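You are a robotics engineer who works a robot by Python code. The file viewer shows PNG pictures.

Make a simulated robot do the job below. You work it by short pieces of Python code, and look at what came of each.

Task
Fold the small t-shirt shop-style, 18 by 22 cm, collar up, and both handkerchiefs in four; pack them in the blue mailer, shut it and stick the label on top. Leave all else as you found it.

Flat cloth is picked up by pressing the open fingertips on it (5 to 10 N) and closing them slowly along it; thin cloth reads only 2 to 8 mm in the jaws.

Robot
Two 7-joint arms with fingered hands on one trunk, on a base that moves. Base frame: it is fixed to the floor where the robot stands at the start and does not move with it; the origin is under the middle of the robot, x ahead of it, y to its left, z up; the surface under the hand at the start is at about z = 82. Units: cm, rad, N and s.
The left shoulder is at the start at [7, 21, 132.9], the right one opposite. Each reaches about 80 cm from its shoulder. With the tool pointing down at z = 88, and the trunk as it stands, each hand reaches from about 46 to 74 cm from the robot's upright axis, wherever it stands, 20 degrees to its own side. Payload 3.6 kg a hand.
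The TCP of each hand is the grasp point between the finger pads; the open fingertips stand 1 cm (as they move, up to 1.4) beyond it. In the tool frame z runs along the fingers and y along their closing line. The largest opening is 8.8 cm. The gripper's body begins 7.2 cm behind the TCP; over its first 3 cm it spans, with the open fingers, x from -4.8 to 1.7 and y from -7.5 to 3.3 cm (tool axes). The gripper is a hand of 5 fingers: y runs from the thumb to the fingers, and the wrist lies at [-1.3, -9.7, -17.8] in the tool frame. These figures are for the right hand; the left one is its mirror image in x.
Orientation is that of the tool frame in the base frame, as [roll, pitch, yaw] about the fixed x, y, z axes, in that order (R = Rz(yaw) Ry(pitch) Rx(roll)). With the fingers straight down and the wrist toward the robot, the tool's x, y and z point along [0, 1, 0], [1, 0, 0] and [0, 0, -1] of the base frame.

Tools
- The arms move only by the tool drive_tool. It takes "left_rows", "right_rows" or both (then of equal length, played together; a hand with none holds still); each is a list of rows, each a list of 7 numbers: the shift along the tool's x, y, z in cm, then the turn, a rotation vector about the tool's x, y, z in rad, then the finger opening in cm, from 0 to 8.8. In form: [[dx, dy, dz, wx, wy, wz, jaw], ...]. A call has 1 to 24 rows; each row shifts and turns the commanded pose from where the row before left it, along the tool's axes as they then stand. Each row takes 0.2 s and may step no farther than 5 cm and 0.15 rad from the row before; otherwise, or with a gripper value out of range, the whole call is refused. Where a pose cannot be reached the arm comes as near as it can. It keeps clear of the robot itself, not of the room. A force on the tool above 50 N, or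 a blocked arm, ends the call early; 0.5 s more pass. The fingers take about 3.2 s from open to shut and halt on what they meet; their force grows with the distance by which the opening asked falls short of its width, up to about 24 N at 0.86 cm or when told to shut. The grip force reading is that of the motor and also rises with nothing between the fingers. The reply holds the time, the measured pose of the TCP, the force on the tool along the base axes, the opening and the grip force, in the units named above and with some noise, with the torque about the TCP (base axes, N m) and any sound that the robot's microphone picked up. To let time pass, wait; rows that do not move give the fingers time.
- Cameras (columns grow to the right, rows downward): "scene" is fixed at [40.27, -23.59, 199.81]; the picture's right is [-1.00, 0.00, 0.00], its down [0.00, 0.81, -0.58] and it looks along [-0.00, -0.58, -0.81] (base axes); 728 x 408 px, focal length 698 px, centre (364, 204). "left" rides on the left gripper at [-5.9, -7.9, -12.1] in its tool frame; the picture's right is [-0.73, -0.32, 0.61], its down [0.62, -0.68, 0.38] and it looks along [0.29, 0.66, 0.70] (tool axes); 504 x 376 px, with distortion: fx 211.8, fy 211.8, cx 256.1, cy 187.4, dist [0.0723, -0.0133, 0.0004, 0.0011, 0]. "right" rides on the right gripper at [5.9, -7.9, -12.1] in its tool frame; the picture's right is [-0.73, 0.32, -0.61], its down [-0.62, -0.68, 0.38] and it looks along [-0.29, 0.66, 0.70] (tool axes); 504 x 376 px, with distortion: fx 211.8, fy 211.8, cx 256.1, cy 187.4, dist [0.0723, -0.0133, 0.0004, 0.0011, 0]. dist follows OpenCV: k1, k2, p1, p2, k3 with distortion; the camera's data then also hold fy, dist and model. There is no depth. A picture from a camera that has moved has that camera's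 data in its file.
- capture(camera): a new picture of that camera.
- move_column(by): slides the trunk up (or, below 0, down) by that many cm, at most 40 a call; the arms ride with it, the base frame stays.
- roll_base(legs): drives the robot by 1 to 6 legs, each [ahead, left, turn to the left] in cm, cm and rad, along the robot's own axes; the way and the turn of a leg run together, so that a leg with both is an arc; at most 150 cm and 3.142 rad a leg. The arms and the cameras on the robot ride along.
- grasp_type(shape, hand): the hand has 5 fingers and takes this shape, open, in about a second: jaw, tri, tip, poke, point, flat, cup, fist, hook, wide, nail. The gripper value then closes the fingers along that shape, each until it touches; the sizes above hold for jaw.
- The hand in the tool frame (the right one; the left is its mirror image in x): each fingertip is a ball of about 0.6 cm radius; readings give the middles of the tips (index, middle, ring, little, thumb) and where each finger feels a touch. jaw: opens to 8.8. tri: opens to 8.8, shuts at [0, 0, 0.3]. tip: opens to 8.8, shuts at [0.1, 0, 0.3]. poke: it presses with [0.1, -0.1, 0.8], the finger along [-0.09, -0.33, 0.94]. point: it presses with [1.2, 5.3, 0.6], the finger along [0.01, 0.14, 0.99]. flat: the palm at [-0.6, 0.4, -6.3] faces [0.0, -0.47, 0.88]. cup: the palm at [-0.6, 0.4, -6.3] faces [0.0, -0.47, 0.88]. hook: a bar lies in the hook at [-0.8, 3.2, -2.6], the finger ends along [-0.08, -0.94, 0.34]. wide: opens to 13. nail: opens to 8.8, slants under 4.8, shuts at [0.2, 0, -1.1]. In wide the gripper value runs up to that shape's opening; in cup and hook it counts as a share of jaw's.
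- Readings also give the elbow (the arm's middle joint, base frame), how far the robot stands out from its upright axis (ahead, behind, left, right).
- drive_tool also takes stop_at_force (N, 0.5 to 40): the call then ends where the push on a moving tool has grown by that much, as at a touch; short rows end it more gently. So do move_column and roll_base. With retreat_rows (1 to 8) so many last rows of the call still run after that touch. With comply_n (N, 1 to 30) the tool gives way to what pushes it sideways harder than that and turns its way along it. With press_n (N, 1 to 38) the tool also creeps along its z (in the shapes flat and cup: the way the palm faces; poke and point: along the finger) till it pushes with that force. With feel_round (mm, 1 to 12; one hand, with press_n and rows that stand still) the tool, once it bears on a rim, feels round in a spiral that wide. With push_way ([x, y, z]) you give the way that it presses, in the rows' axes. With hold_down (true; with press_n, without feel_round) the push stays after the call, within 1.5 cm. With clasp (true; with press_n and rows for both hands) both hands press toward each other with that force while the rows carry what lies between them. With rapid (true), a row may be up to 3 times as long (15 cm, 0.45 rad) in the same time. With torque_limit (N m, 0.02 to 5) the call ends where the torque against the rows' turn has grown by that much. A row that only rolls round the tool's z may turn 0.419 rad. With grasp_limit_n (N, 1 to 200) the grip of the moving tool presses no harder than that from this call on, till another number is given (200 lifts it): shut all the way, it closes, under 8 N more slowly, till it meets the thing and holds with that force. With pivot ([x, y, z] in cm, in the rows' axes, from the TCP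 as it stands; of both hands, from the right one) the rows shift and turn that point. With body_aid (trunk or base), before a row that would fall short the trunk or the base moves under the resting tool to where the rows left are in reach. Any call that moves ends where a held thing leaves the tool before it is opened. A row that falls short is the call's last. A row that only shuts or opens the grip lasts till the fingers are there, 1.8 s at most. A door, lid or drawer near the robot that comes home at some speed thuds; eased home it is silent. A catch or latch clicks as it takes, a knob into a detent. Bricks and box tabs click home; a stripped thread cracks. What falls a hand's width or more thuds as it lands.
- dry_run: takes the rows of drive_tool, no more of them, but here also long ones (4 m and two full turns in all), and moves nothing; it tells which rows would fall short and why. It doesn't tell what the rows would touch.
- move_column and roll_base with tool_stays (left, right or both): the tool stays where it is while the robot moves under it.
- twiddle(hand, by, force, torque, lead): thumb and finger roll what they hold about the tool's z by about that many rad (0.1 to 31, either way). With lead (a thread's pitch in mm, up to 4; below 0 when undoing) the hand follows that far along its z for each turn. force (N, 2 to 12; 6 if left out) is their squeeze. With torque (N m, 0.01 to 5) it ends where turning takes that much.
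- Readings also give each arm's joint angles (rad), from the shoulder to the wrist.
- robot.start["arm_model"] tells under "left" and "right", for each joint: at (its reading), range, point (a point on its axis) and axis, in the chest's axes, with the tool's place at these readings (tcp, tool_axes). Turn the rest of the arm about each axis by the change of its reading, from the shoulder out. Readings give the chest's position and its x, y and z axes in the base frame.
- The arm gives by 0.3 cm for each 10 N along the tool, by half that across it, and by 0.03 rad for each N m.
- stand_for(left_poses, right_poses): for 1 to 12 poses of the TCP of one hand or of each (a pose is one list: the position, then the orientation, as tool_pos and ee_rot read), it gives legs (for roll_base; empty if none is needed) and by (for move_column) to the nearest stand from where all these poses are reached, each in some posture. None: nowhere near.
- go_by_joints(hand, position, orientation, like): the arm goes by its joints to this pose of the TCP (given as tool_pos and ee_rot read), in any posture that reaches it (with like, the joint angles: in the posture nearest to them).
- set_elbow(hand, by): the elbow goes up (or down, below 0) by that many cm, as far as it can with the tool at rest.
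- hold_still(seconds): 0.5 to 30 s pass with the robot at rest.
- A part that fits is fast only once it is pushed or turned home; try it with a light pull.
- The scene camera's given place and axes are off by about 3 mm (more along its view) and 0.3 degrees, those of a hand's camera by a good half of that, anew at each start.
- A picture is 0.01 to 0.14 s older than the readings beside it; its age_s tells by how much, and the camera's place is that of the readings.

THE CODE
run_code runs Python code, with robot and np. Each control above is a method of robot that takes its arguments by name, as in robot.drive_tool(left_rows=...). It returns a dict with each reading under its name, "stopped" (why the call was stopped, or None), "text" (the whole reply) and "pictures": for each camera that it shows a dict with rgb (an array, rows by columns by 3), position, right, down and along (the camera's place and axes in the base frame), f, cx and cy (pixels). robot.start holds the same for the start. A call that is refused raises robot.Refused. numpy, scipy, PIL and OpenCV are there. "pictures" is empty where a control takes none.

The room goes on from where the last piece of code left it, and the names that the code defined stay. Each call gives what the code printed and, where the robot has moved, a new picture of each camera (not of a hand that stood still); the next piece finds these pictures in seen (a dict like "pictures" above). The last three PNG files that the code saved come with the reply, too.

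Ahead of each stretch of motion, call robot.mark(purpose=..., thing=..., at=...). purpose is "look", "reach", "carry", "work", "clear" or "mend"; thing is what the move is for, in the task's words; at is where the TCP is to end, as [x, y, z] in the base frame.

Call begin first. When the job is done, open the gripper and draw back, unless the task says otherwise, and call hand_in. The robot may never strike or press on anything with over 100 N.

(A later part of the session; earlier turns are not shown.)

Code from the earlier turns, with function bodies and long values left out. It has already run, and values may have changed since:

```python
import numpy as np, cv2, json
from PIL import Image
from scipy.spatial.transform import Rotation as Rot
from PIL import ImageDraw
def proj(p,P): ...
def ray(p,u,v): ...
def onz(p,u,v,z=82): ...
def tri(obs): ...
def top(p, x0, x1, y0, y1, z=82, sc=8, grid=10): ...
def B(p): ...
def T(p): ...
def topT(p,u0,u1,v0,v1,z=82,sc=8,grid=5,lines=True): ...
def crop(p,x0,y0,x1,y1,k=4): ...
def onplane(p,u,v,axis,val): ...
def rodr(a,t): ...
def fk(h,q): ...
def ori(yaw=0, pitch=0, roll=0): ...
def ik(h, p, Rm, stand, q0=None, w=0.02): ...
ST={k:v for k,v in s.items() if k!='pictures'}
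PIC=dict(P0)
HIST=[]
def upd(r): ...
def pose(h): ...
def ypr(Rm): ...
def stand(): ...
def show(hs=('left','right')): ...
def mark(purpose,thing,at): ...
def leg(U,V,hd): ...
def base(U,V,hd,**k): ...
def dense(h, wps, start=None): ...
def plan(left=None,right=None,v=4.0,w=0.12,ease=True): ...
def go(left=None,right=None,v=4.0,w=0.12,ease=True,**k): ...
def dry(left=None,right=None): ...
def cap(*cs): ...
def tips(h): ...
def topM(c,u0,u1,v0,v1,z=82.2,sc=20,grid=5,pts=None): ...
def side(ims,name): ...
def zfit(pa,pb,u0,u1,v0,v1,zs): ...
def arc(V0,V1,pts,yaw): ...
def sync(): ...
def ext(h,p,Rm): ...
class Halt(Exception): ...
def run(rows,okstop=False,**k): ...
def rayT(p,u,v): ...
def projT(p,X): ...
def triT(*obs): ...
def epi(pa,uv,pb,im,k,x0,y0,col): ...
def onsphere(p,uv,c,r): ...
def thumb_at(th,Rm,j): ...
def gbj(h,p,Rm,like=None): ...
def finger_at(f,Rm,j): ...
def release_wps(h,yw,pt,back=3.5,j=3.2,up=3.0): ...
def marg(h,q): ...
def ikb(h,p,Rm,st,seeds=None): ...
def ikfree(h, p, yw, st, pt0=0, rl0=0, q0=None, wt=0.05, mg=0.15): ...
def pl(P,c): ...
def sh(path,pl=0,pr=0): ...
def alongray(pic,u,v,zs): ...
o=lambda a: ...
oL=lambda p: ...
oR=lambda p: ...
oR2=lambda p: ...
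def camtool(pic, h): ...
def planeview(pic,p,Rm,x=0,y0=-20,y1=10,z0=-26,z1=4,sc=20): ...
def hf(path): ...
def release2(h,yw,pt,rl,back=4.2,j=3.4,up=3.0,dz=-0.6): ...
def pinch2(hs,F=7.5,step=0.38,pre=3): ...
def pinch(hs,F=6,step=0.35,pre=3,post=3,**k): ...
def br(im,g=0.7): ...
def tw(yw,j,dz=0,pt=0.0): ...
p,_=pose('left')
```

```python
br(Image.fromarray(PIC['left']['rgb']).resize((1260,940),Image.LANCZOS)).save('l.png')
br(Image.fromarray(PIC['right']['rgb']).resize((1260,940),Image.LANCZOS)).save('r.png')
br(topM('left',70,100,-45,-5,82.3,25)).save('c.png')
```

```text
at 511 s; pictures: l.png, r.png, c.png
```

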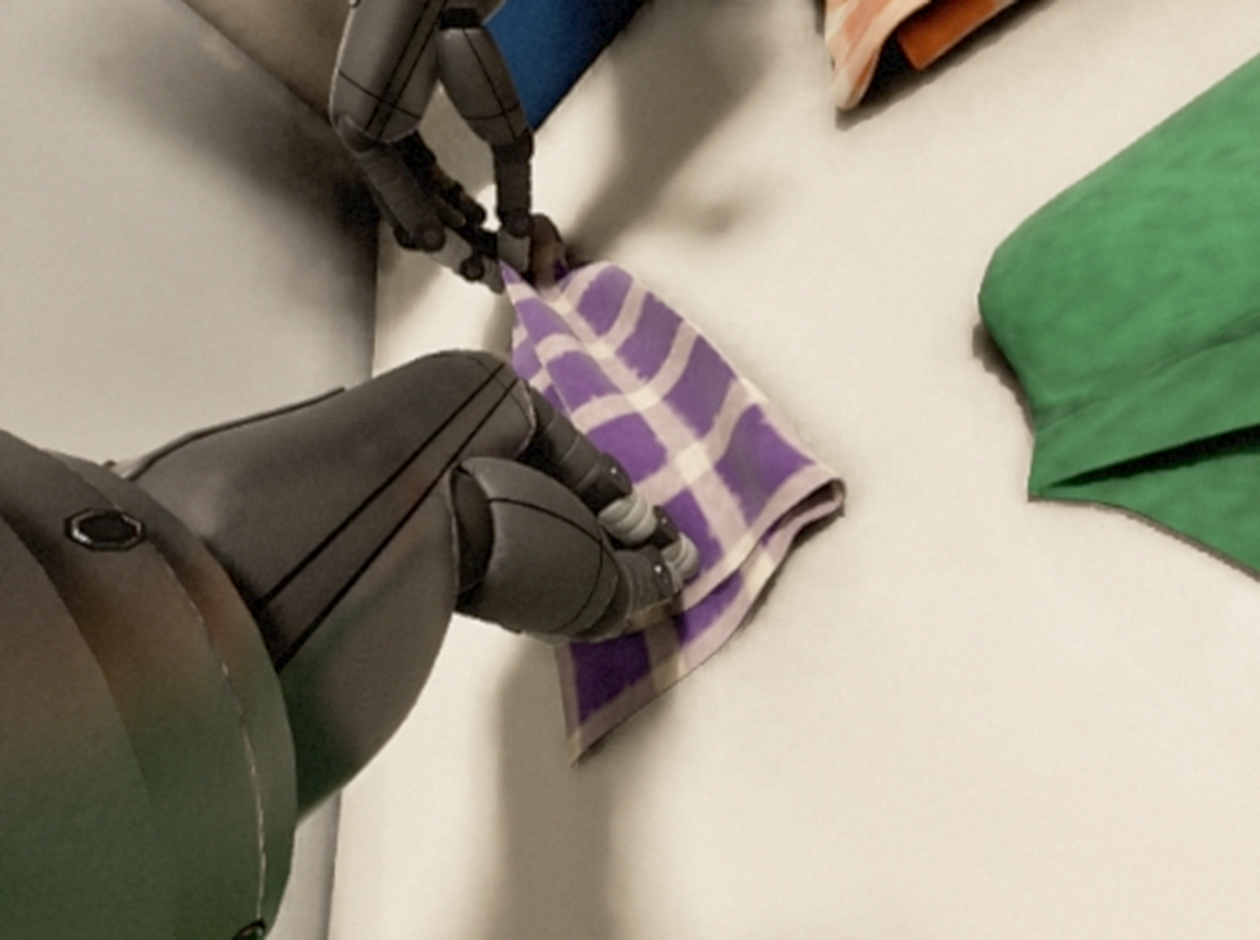

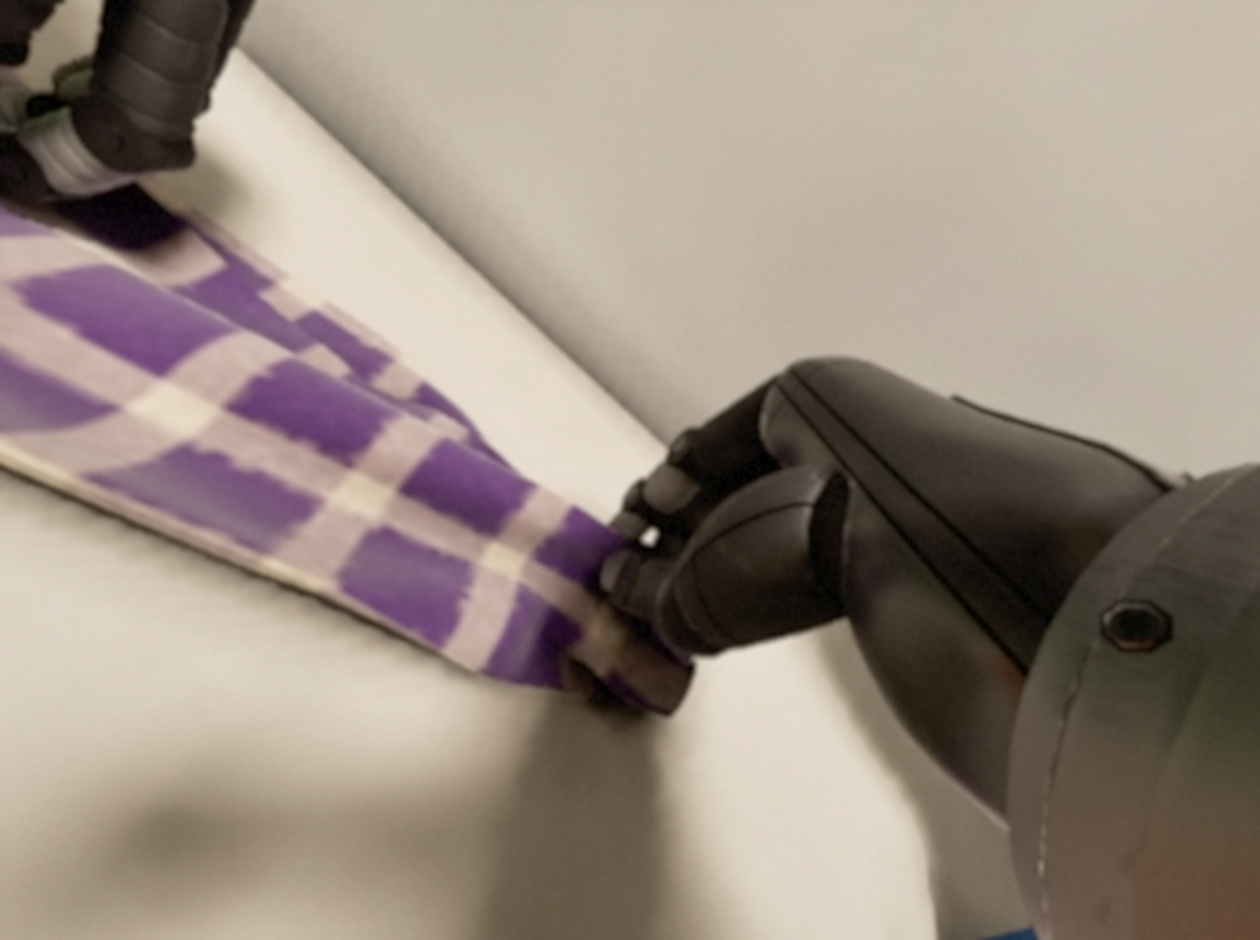

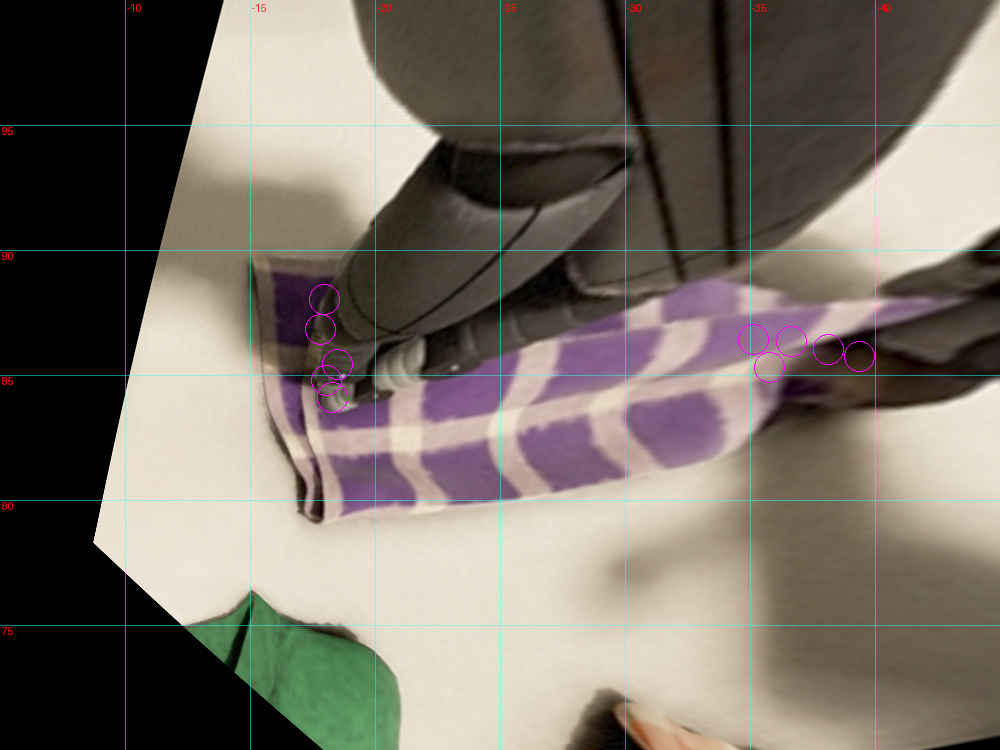

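```python
print(len(HIST))
ims=[]
W=Image.new('RGB',(252*8,188*6))
k=0
idx=list(range(max(0,len(HIST)-24),len(HIST)))
for i in idx:
    for c in('left','right'):
        im=br(Image.fromarray(HIST[i][c]['rgb']).resize((252,188)));ImageDraw.Draw(im).text((3,3),f'{i}{c[0]}',fill=(255,0,0))
        W.paste(im,(252*(k%8),188*(k//8)));k+=1
W.save('a.png')
```

```text
124
at 511 s; pictures: none, as the robot has not moved
```

View a.png

```text
The path a.png is not an absolute path, it should start with `/`. Maybe you meant /a.png?
```

```python
W.resize((1764,987)).save('sheet.png')
import os;print(os.getcwd())
```

```text
/workdir/runs/start0
at 511 s; pictures: sheet.png
```

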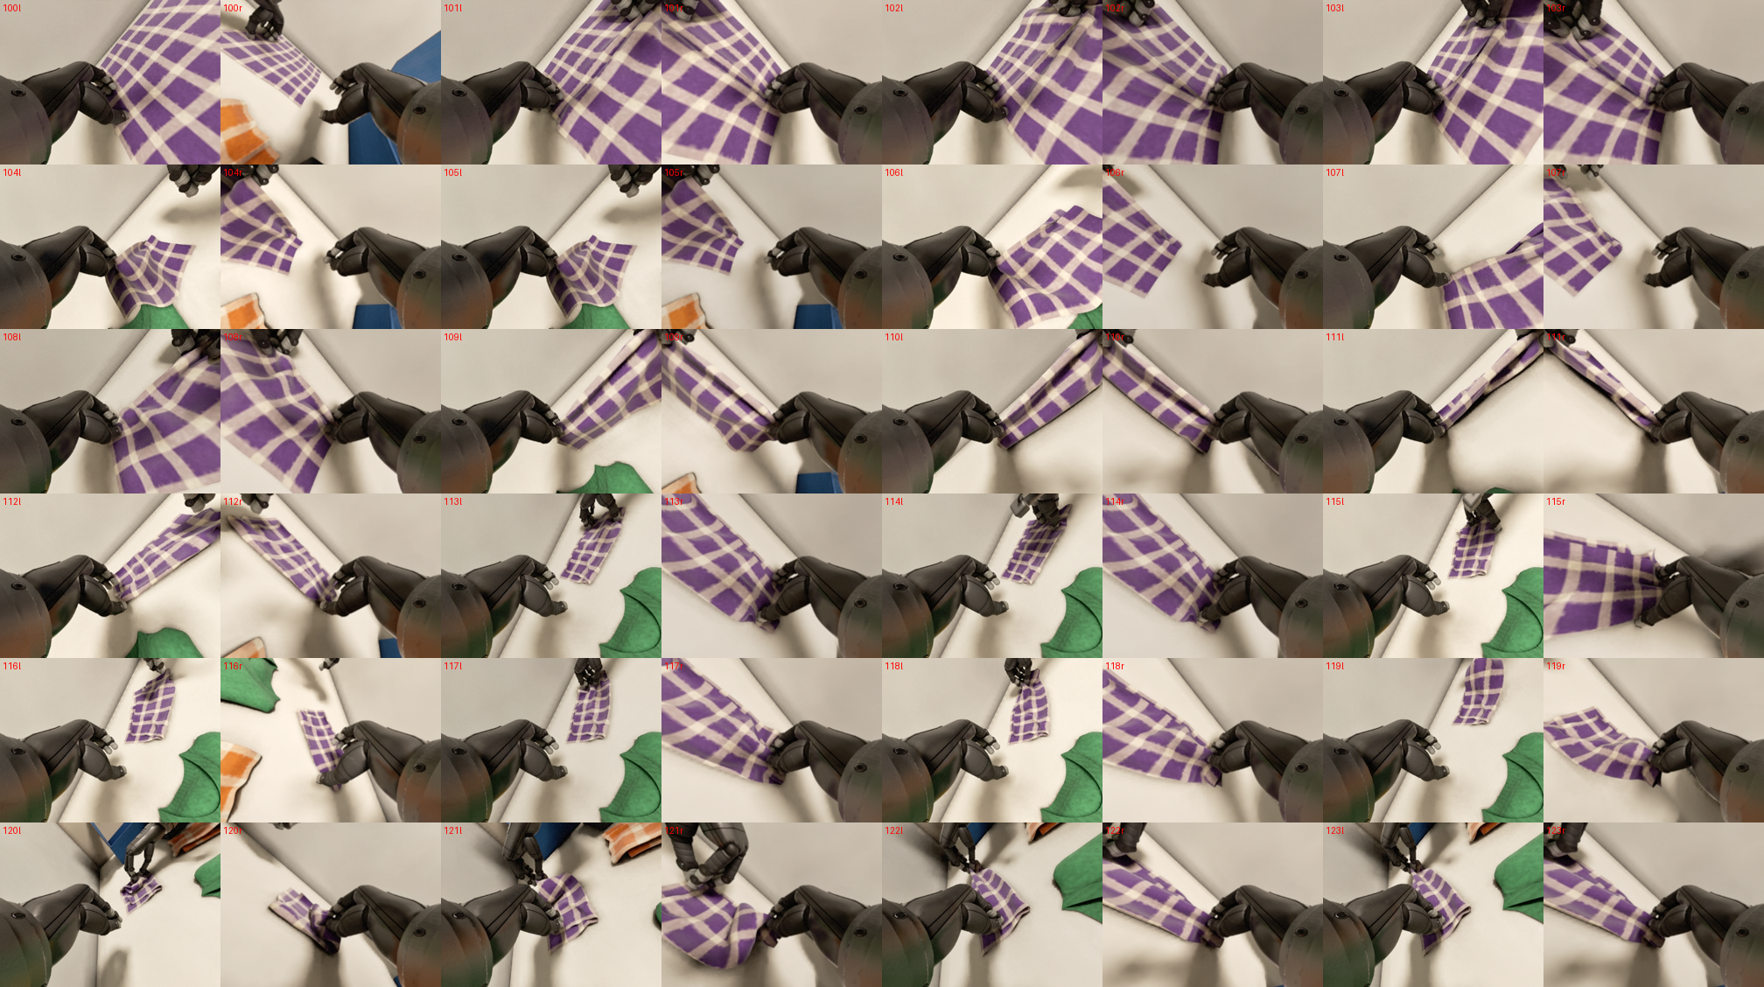

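```python
side([br(topM(HIST[100]['right'],70,102,-45,-5,82.2,14,pts=[])),br(topM(HIST[99]['left'],70,102,-45,-5,82.2,14,pts=[])),br(topM(HIST[116]['left'],70,102,-45,-5,82.5,14,pts=[]))],'p1.png')
side([br(crop(HIST[116]['left'],240,20,400,200,4)),br(crop(HIST[118]['left'],240,0,400,200,4))],'p2.png')
side([br(Image.fromarray(HIST[121]['left']['rgb']).resize((882,658),Image.LANCZOS)),br(Image.fromarray(HIST[121]['right']['rgb']).resize((882,658),Image.LANCZOS))],'p3.png')
```

```text
at 511 s; pictures: p1.png, p2.png, p3.png
```

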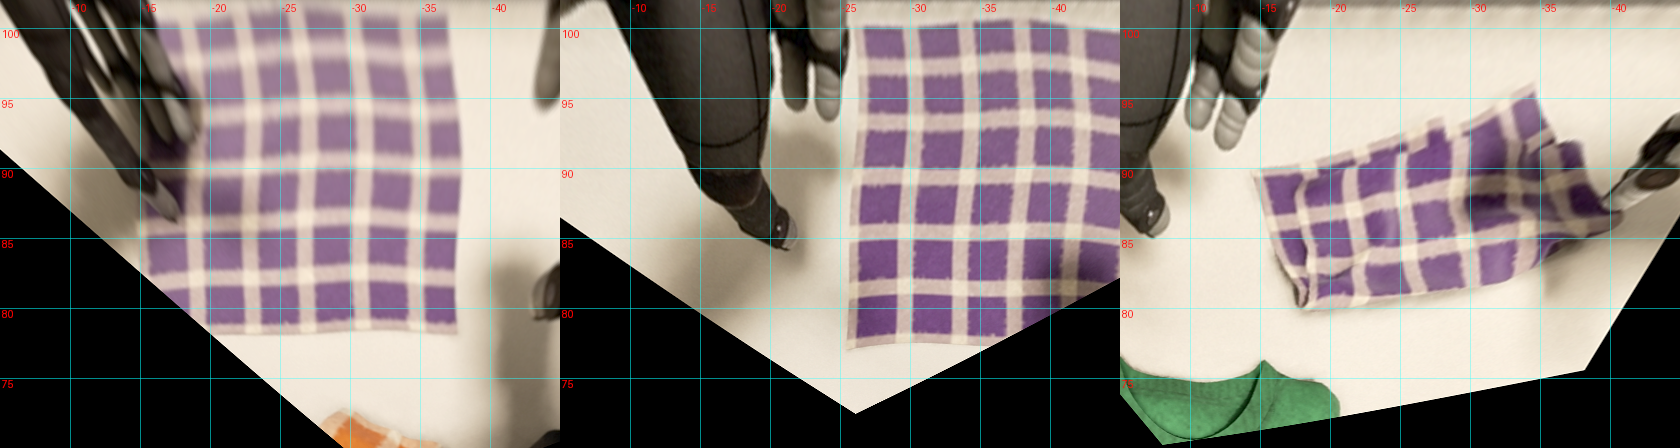

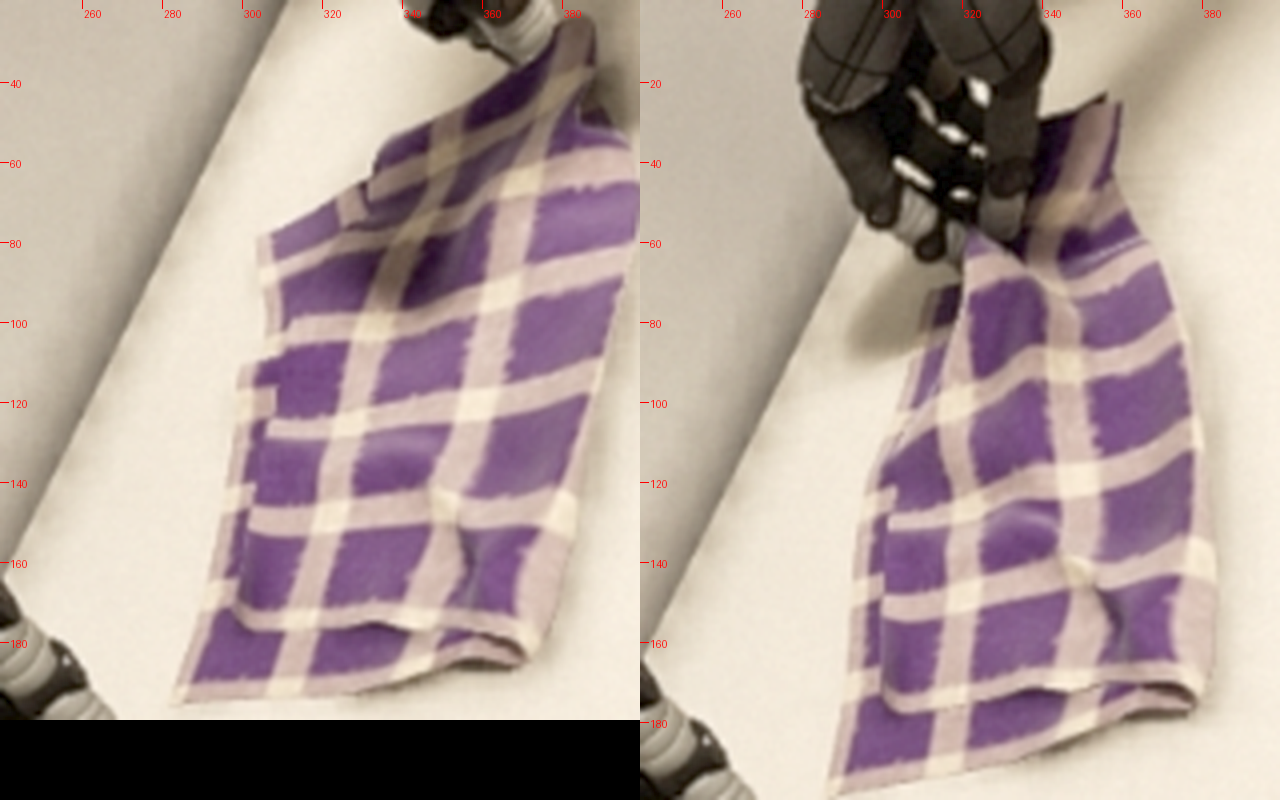

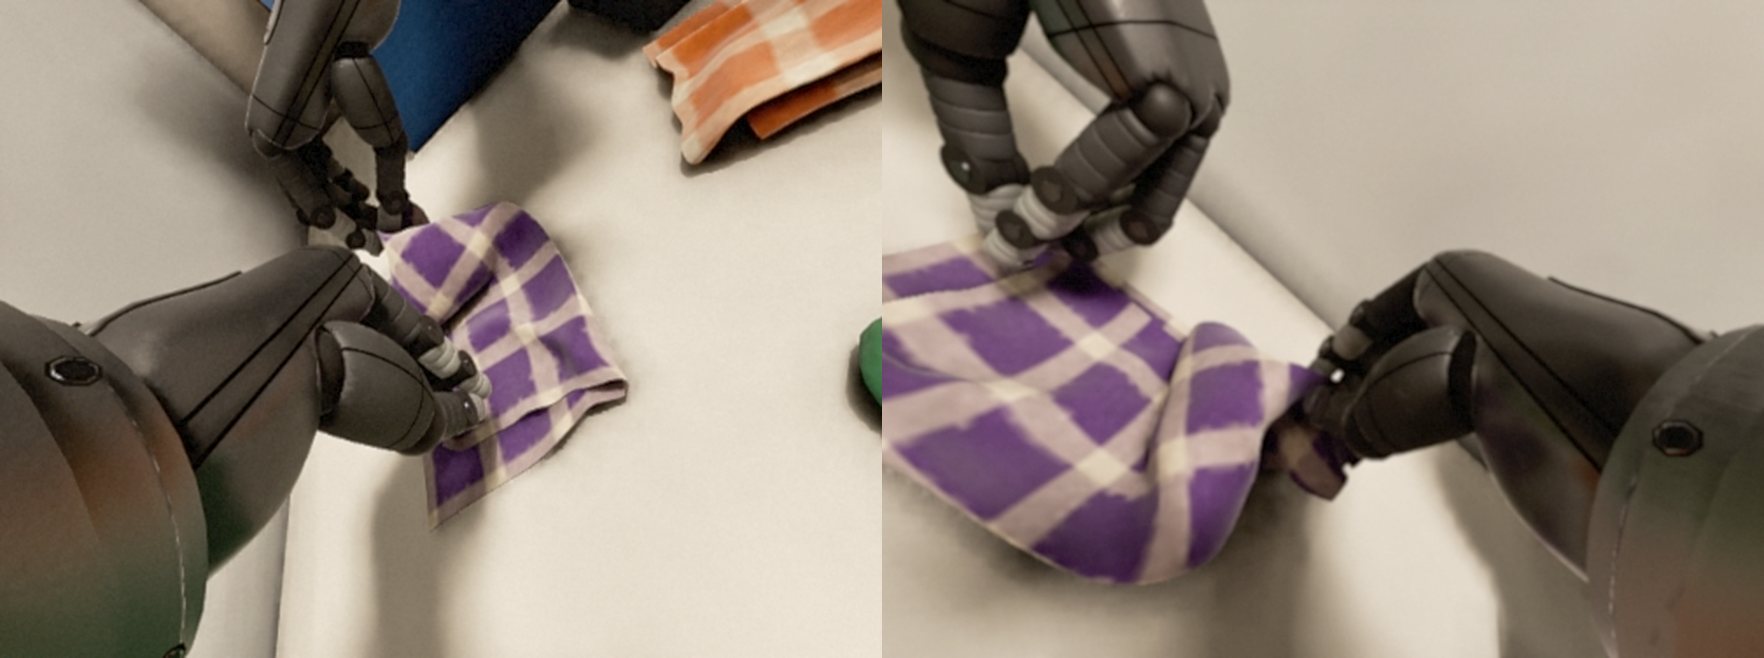

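```python
mark('mend','purple handkerchief',[83.3,-36.0,83.2])
go(right=[([84.0,-36.0,84.6],ori(3,12),0),([83.2,-36.0,83.35],ori(3,0),0)],v=1.2,okstop=True)
show(['right'])
rows=[[0,0,0,0,0,0,0]]*2+[[0,0,0,0,0,0,float(j)] for j in np.linspace(0.6,3.6,8)]+[[0,0,0,0,0,0,3.6]]*2
run({'right_rows':rows},okstop=True,press_n=6)
show(['right'])
if ST['right_grip_width']<3.0:
    run({'right_rows':[[0,0,0,0,0,0,3.6]]*5},okstop=True,press_n=6);show(['right'])
p,Rm=pose('right')
go(right=[(p+[0,0,1.5],Rm,3.6),(p+[-1,0,5],ori(6,6),3.6)],v=1.2,okstop=True)
cap();show()
side([br(Image.fromarray(PIC['left']['rgb']).resize((882,658),Image.LANCZOS)),br(Image.fromarray(PIC['right']['rgb']).resize((882,658),Image.LANCZOS))],'h1.png')
side([br(topM('left',70,100,-45,-10,82.5,18)),br(topM('right',70,100,-45,-10,82.5,18)),br(topM('scene',70,100,-45,-10,82.5,18))],'h2.png')
```

```text
right joints allow a turn about the tool's z of: [1.92, -1.047]
t 512.1 stand [ 32.14 -30.02   1.89 125.32] stopped None
right [ 83.19 -36.01  83.34] ypr [ 3.2  0.3 -0.1] F [0.7 2.3 0. ] w 0.59 gf 11.1 elb [ 60. -64. 106.] q [ 0.78  0.54 -1.35  1.73  0.26 -1.23  1.27]
right joints allow a turn about the tool's z of: [1.92, -1.047]
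t 515.4 stand [ 32.14 -30.02   1.89 125.32] stopped None
right [ 83.26 -36.05  82.98] ypr [3.2 0.5 0. ] F [ 1.1 -0.2  5.2] w 2.57 gf 2.2 elb [ 60. -63. 106.] q [ 0.77  0.54 -1.35  1.72  0.24 -1.21  1.27]
right joints allow a turn about the tool's z of: [1.92, -1.047]
t 516.7 stand [ 32.14 -30.02   1.89 125.32] stopped None
right [ 83.27 -36.03  83.04] ypr [3.2 0.4 0. ] F [ 1.9 -0.3  5.6] w 2.24 gf 0.4 elb [ 60. -63. 106.] q [ 0.77  0.53 -1.35  1.72  0.25 -1.22  1.27]
right joints allow a turn about the tool's z of: [0.175, -3.84]
t 518.6 stand [ 32.14 -30.02   1.89 125.32] stopped None
left [ 84.55 -18.05  82.97] ypr [-87.    0.2   0.1] F [-2.2 -1.7  4.6] w 0.0 gf 10.8 elb [ 59.   4. 106.] q [ 0.78  0.49 -0.99  1.2   1.48 -1.13 -1.18]
right [ 82.23 -36.01  87.79] ypr [ 6.2  5.9 -0.2] F [ 0.  -0.1 -0.9] w 3.63 gf 0.0 elb [ 60. -65. 107.] q [ 0.78  0.61 -1.33  1.91  0.18 -1.29  1.27]
at 519 s; pictures: scene, right, h1.png, h2.png
```

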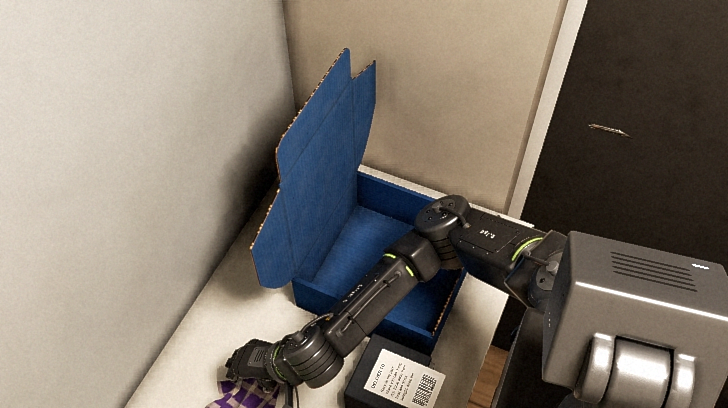

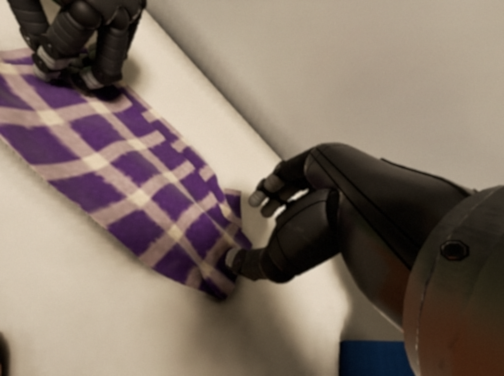

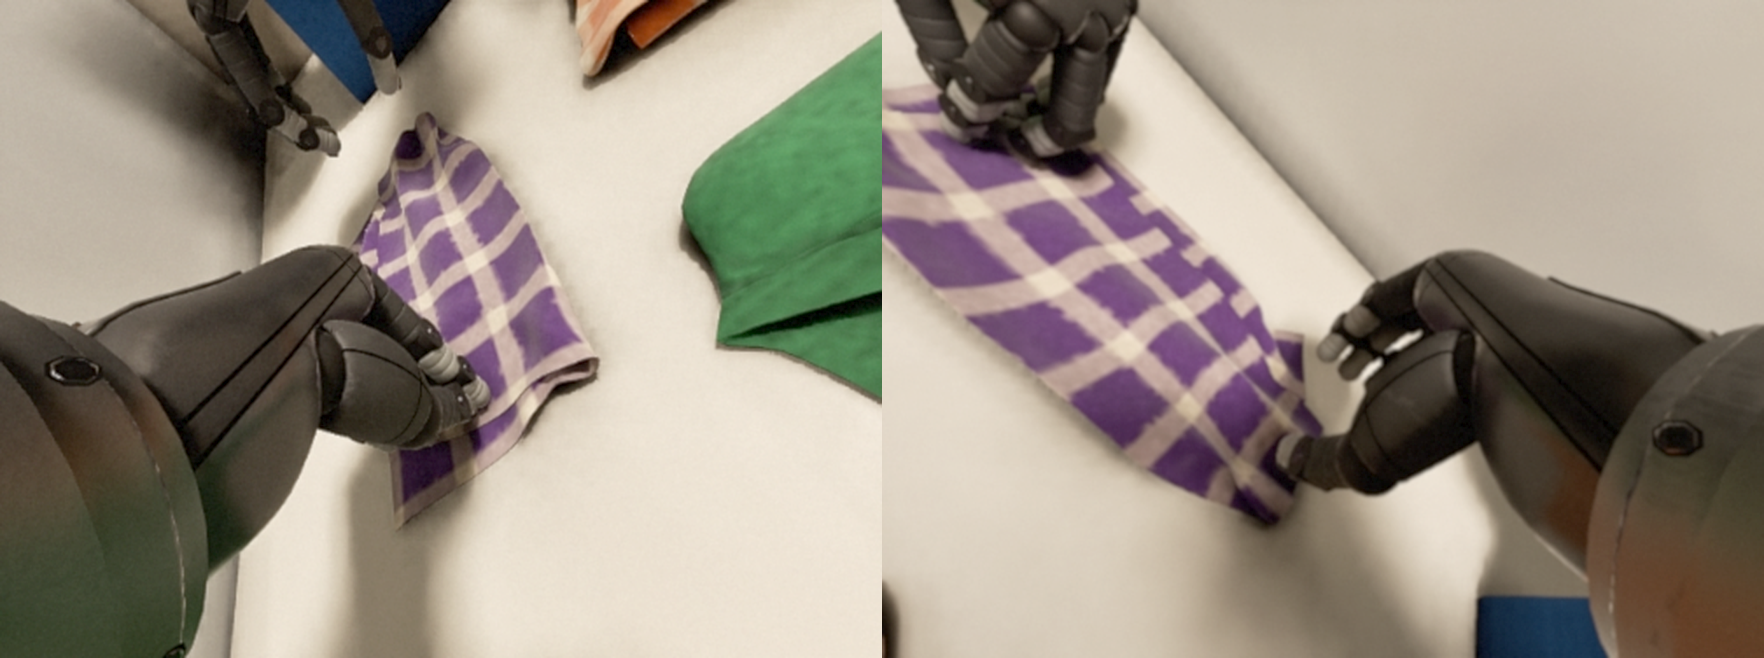

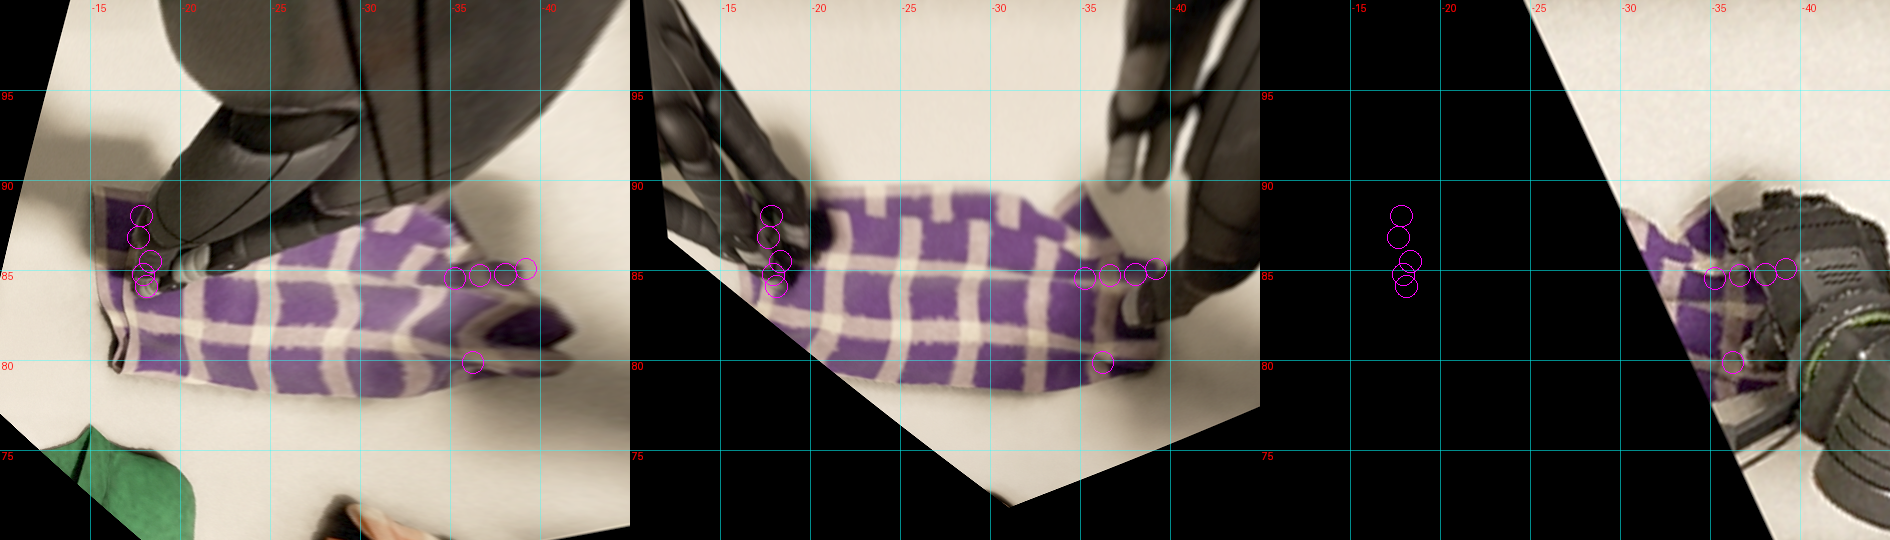

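```python
side([br(crop(PIC['left'],190,50,310,170,7)),br(crop(PIC['right'],150,170,290,310,6))],'z1.png')
br(crop(PIC['scene'],195,340,295,408,9)).save('z2.png')
```

```text
at 519 s; pictures: z1.png, z2.png
```

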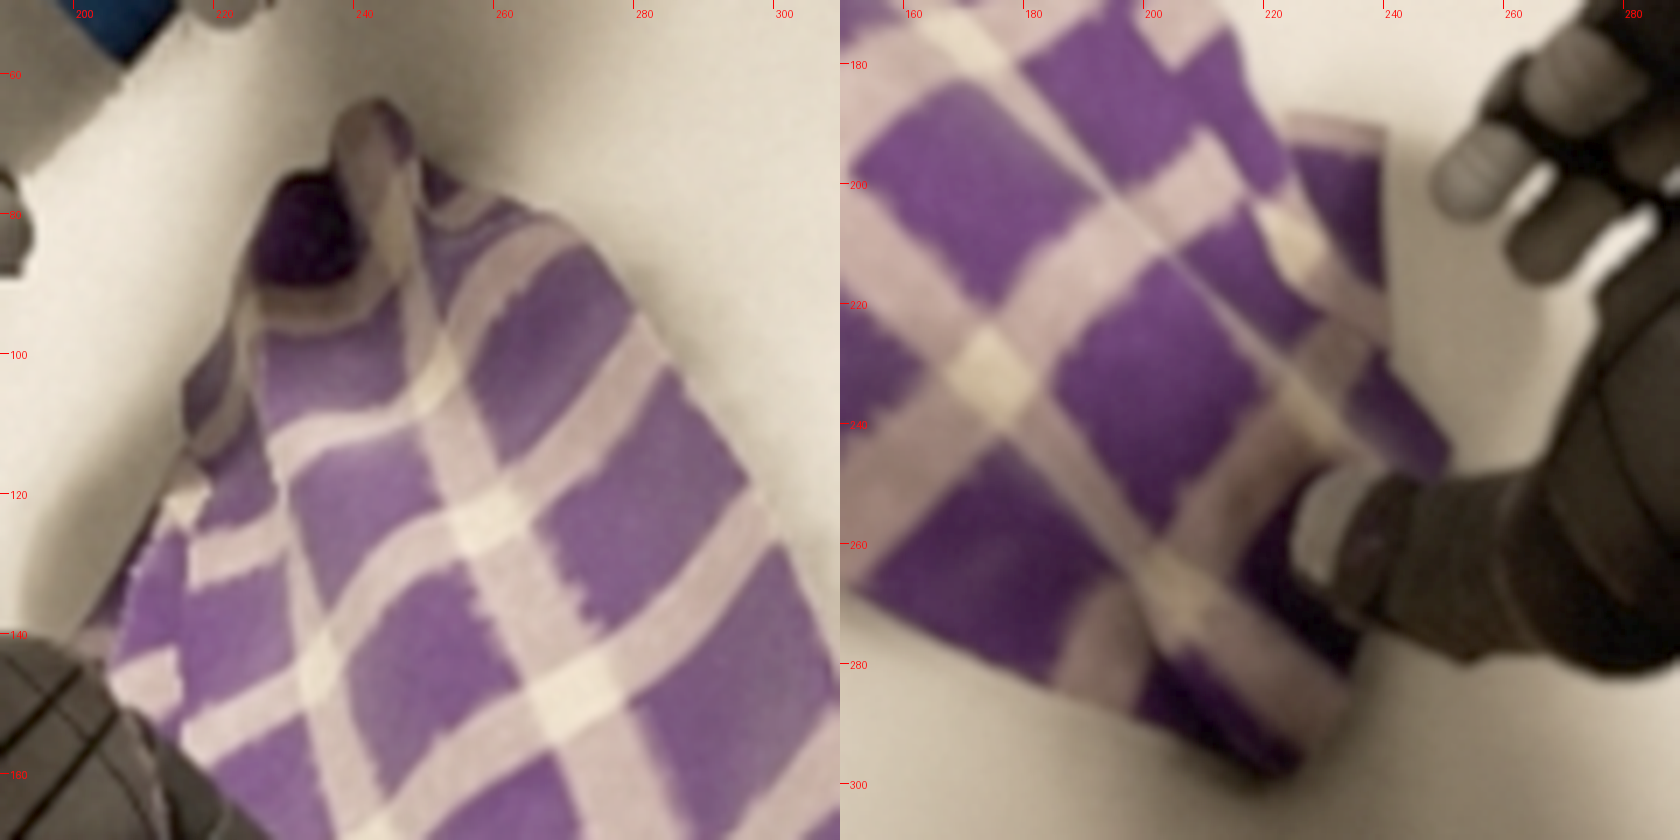

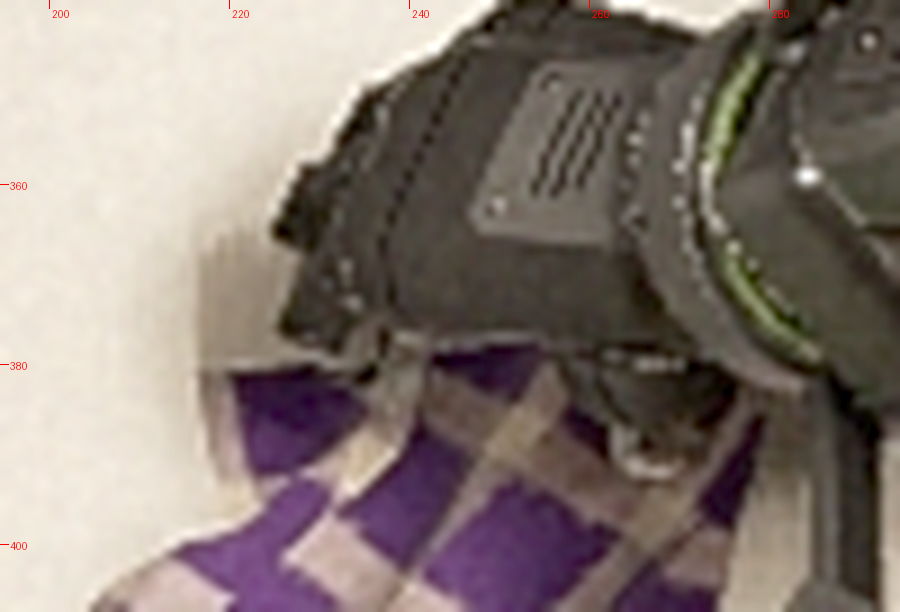

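```python
mark('reach','purple handkerchief',[83.7,-27.9,83.6])
pl,Rl=pose('left');pr,Rr=pose('right')
L=[(pl+[0,0,1.5],Rl,0),(pl+[-0.2,-1.5,4.5],ori(-88,0),1.8),([83.9,-25,87.5],ori(-89,-.5),4.6),([83.7,-27.9,85.6],ori(-90,-.7),5.6)]
Rw=[([80.5,-37,91],ori(5,10),3.6),([75,-40,96],ori(5,18),3.6),([70.5,-42,99.5],ori(8,23),3.6),([69,-42.5,100],ori(10,24),3.6)]
dry(L,Rw)
go(L,Rw,v=2.2)
cap();show()
side([br(Image.fromarray(PIC['left']['rgb']).resize((882,658),Image.LANCZOS)),br(Image.fromarray(PIC['right']['rgb']).resize((882,658),Image.LANCZOS))],'h1.png')
side([br(topM('left',70,100,-45,-10,82.7,18)),br(topM('right',70,100,-45,-10,82.7,18)),br(topM('scene',70,100,-45,-10,82.7,18))],'h2.png')
```

```text
right hand would fall short: row 3, 4 (row 3: joint 3, 6 at its end (1 is at the shoulder); short by 6.0 cm and 0.105 rad; the last pose is in reach with the trunk moved by 10.0 cm; with body_aid the robot looks for a place from which the rows are in reach)
left fingertips at the last pose, as now bent (base frame): [[63.7, -60.4, 85.0], [64.8, -61.4, 85.0], [66.3, -61.4, 85.3], [67.3, -62.1, 86.3], [64.4, -60.7, 85.2]]
right fingertips at the last pose, as now bent (base frame): [[47.0, -67.8, 100.7], [46.6, -69.1, 100.7], [46.1, -70.4, 101.0], [45.6, -71.5, 102.0], [42.5, -67.1, 98.8]]
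right hand out of reach, approached as far as the arm can: row 7 (row 7: joint 3, 6 at its end (1 is at the shoulder); short by 2.3 cm and 0.052 rad)|left joints allow a turn about the tool's z of: [0.873, -1.571]|right joints allow a turn about the tool's z of: [0.0, -1.222]
t 520.8 stand [ 32.14 -30.03   1.89 125.23] stopped None
left [ 84.23 -20.88  87.21] ypr [-88.3   0.   -0. ] F [-0.6 -0.5 -0.8] w 2.79 gf 0.1 elb [ 60.   4. 107.] q [ 0.83  0.48 -1.    1.33  1.45 -1.19 -1.03]
right [ 75.05 -39.99  96.04] ypr [ 5.1 17.2  0.2] F [-0.4  0.1 -0.1] w 3.63 gf 0.0 elb [ 68. -61. 131.] q [ 1.87  0.43 -2.56  2.42  0.19 -1.42  2.41]
at 521 s; pictures: scene, right, left, h1.png, h2.png
```

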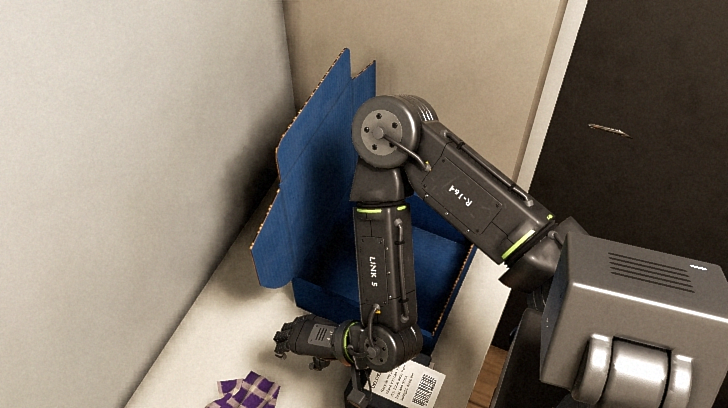

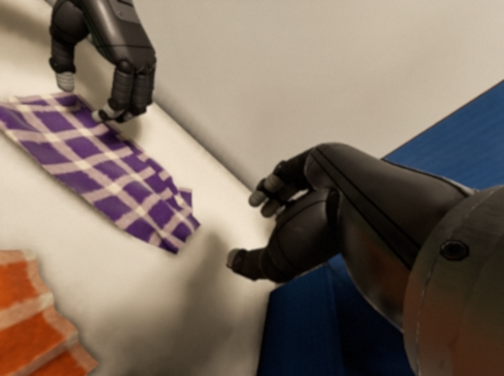

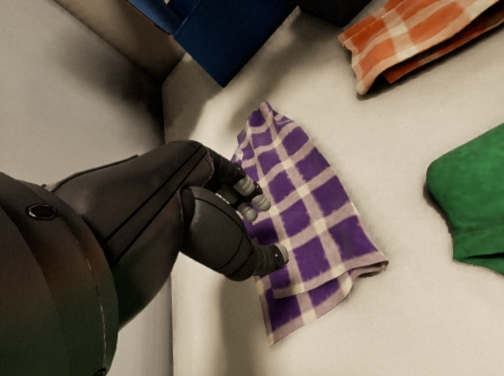

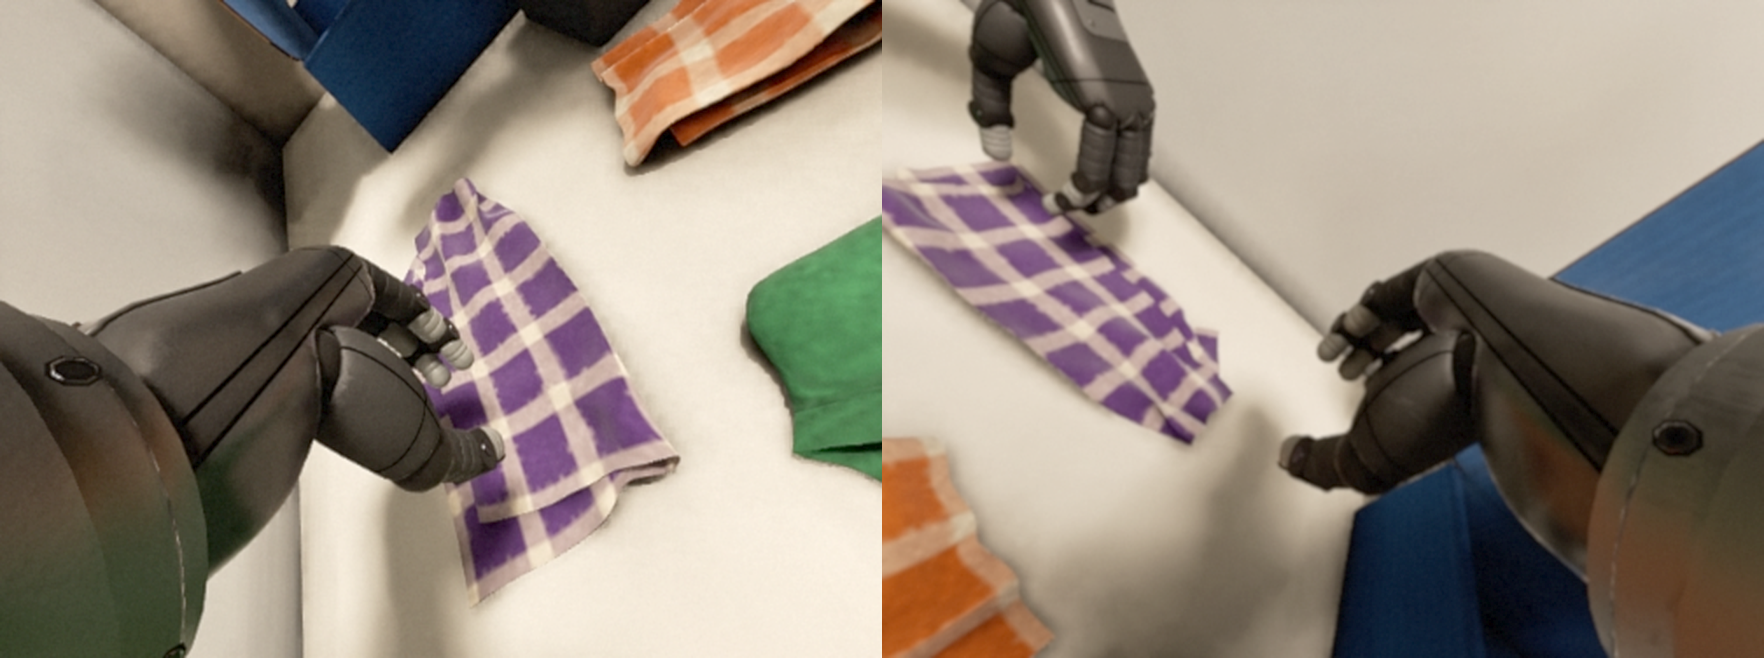

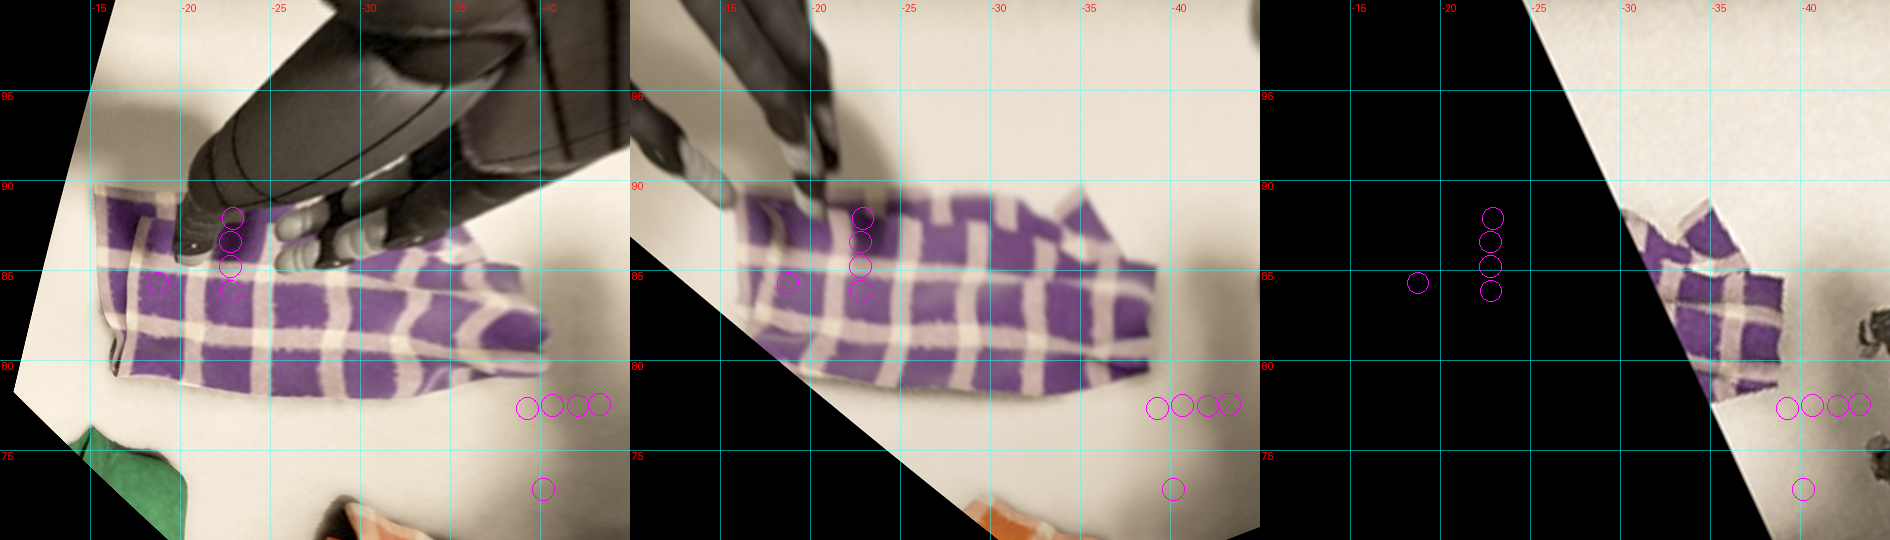

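```python
def dryok(left=None,right=None,pr=True):
    rows={}
    for h,x in(('left',left),('right',right)):
        if not x: continue
        P,Rs,J=dense(h,x)
        rows[h+'_rows']=[[*map(float,Rs[i].T@(P[i+1]-P[i])),*map(float,Rot.from_matrix(Rs[i].T@Rs[i+1]).as_rotvec()),float(J[i+1])] for i in range(len(x))]
    t=robot.dry_run(**rows)['text'];bad='short' in t
    if bad and pr: print('DRY:',[l for l in t.split('\n') if 'short' in l])
    return not bad
def sgo(left=None,right=None,**k):
    if not dryok(left,right): raise Halt('dry run falls short')
    return go(left,right,**k)
def hv(name='h1.png'): side([br(Image.fromarray(PIC[c]['rgb']).resize((882,658),Image.LANCZOS)) for c in('left','right')],name)
side([br(topM('left',77,92,-24,-13,82.2,50,1,pts=[])),br(topM('right',77,92,-41,-28,82.3,50,1,pts=[])),br(topM('scene',77,92,-41,-28,82.3,50,1,pts=[]))],'z1.png')
```

```text
at 521 s; pictures: z1.png
```

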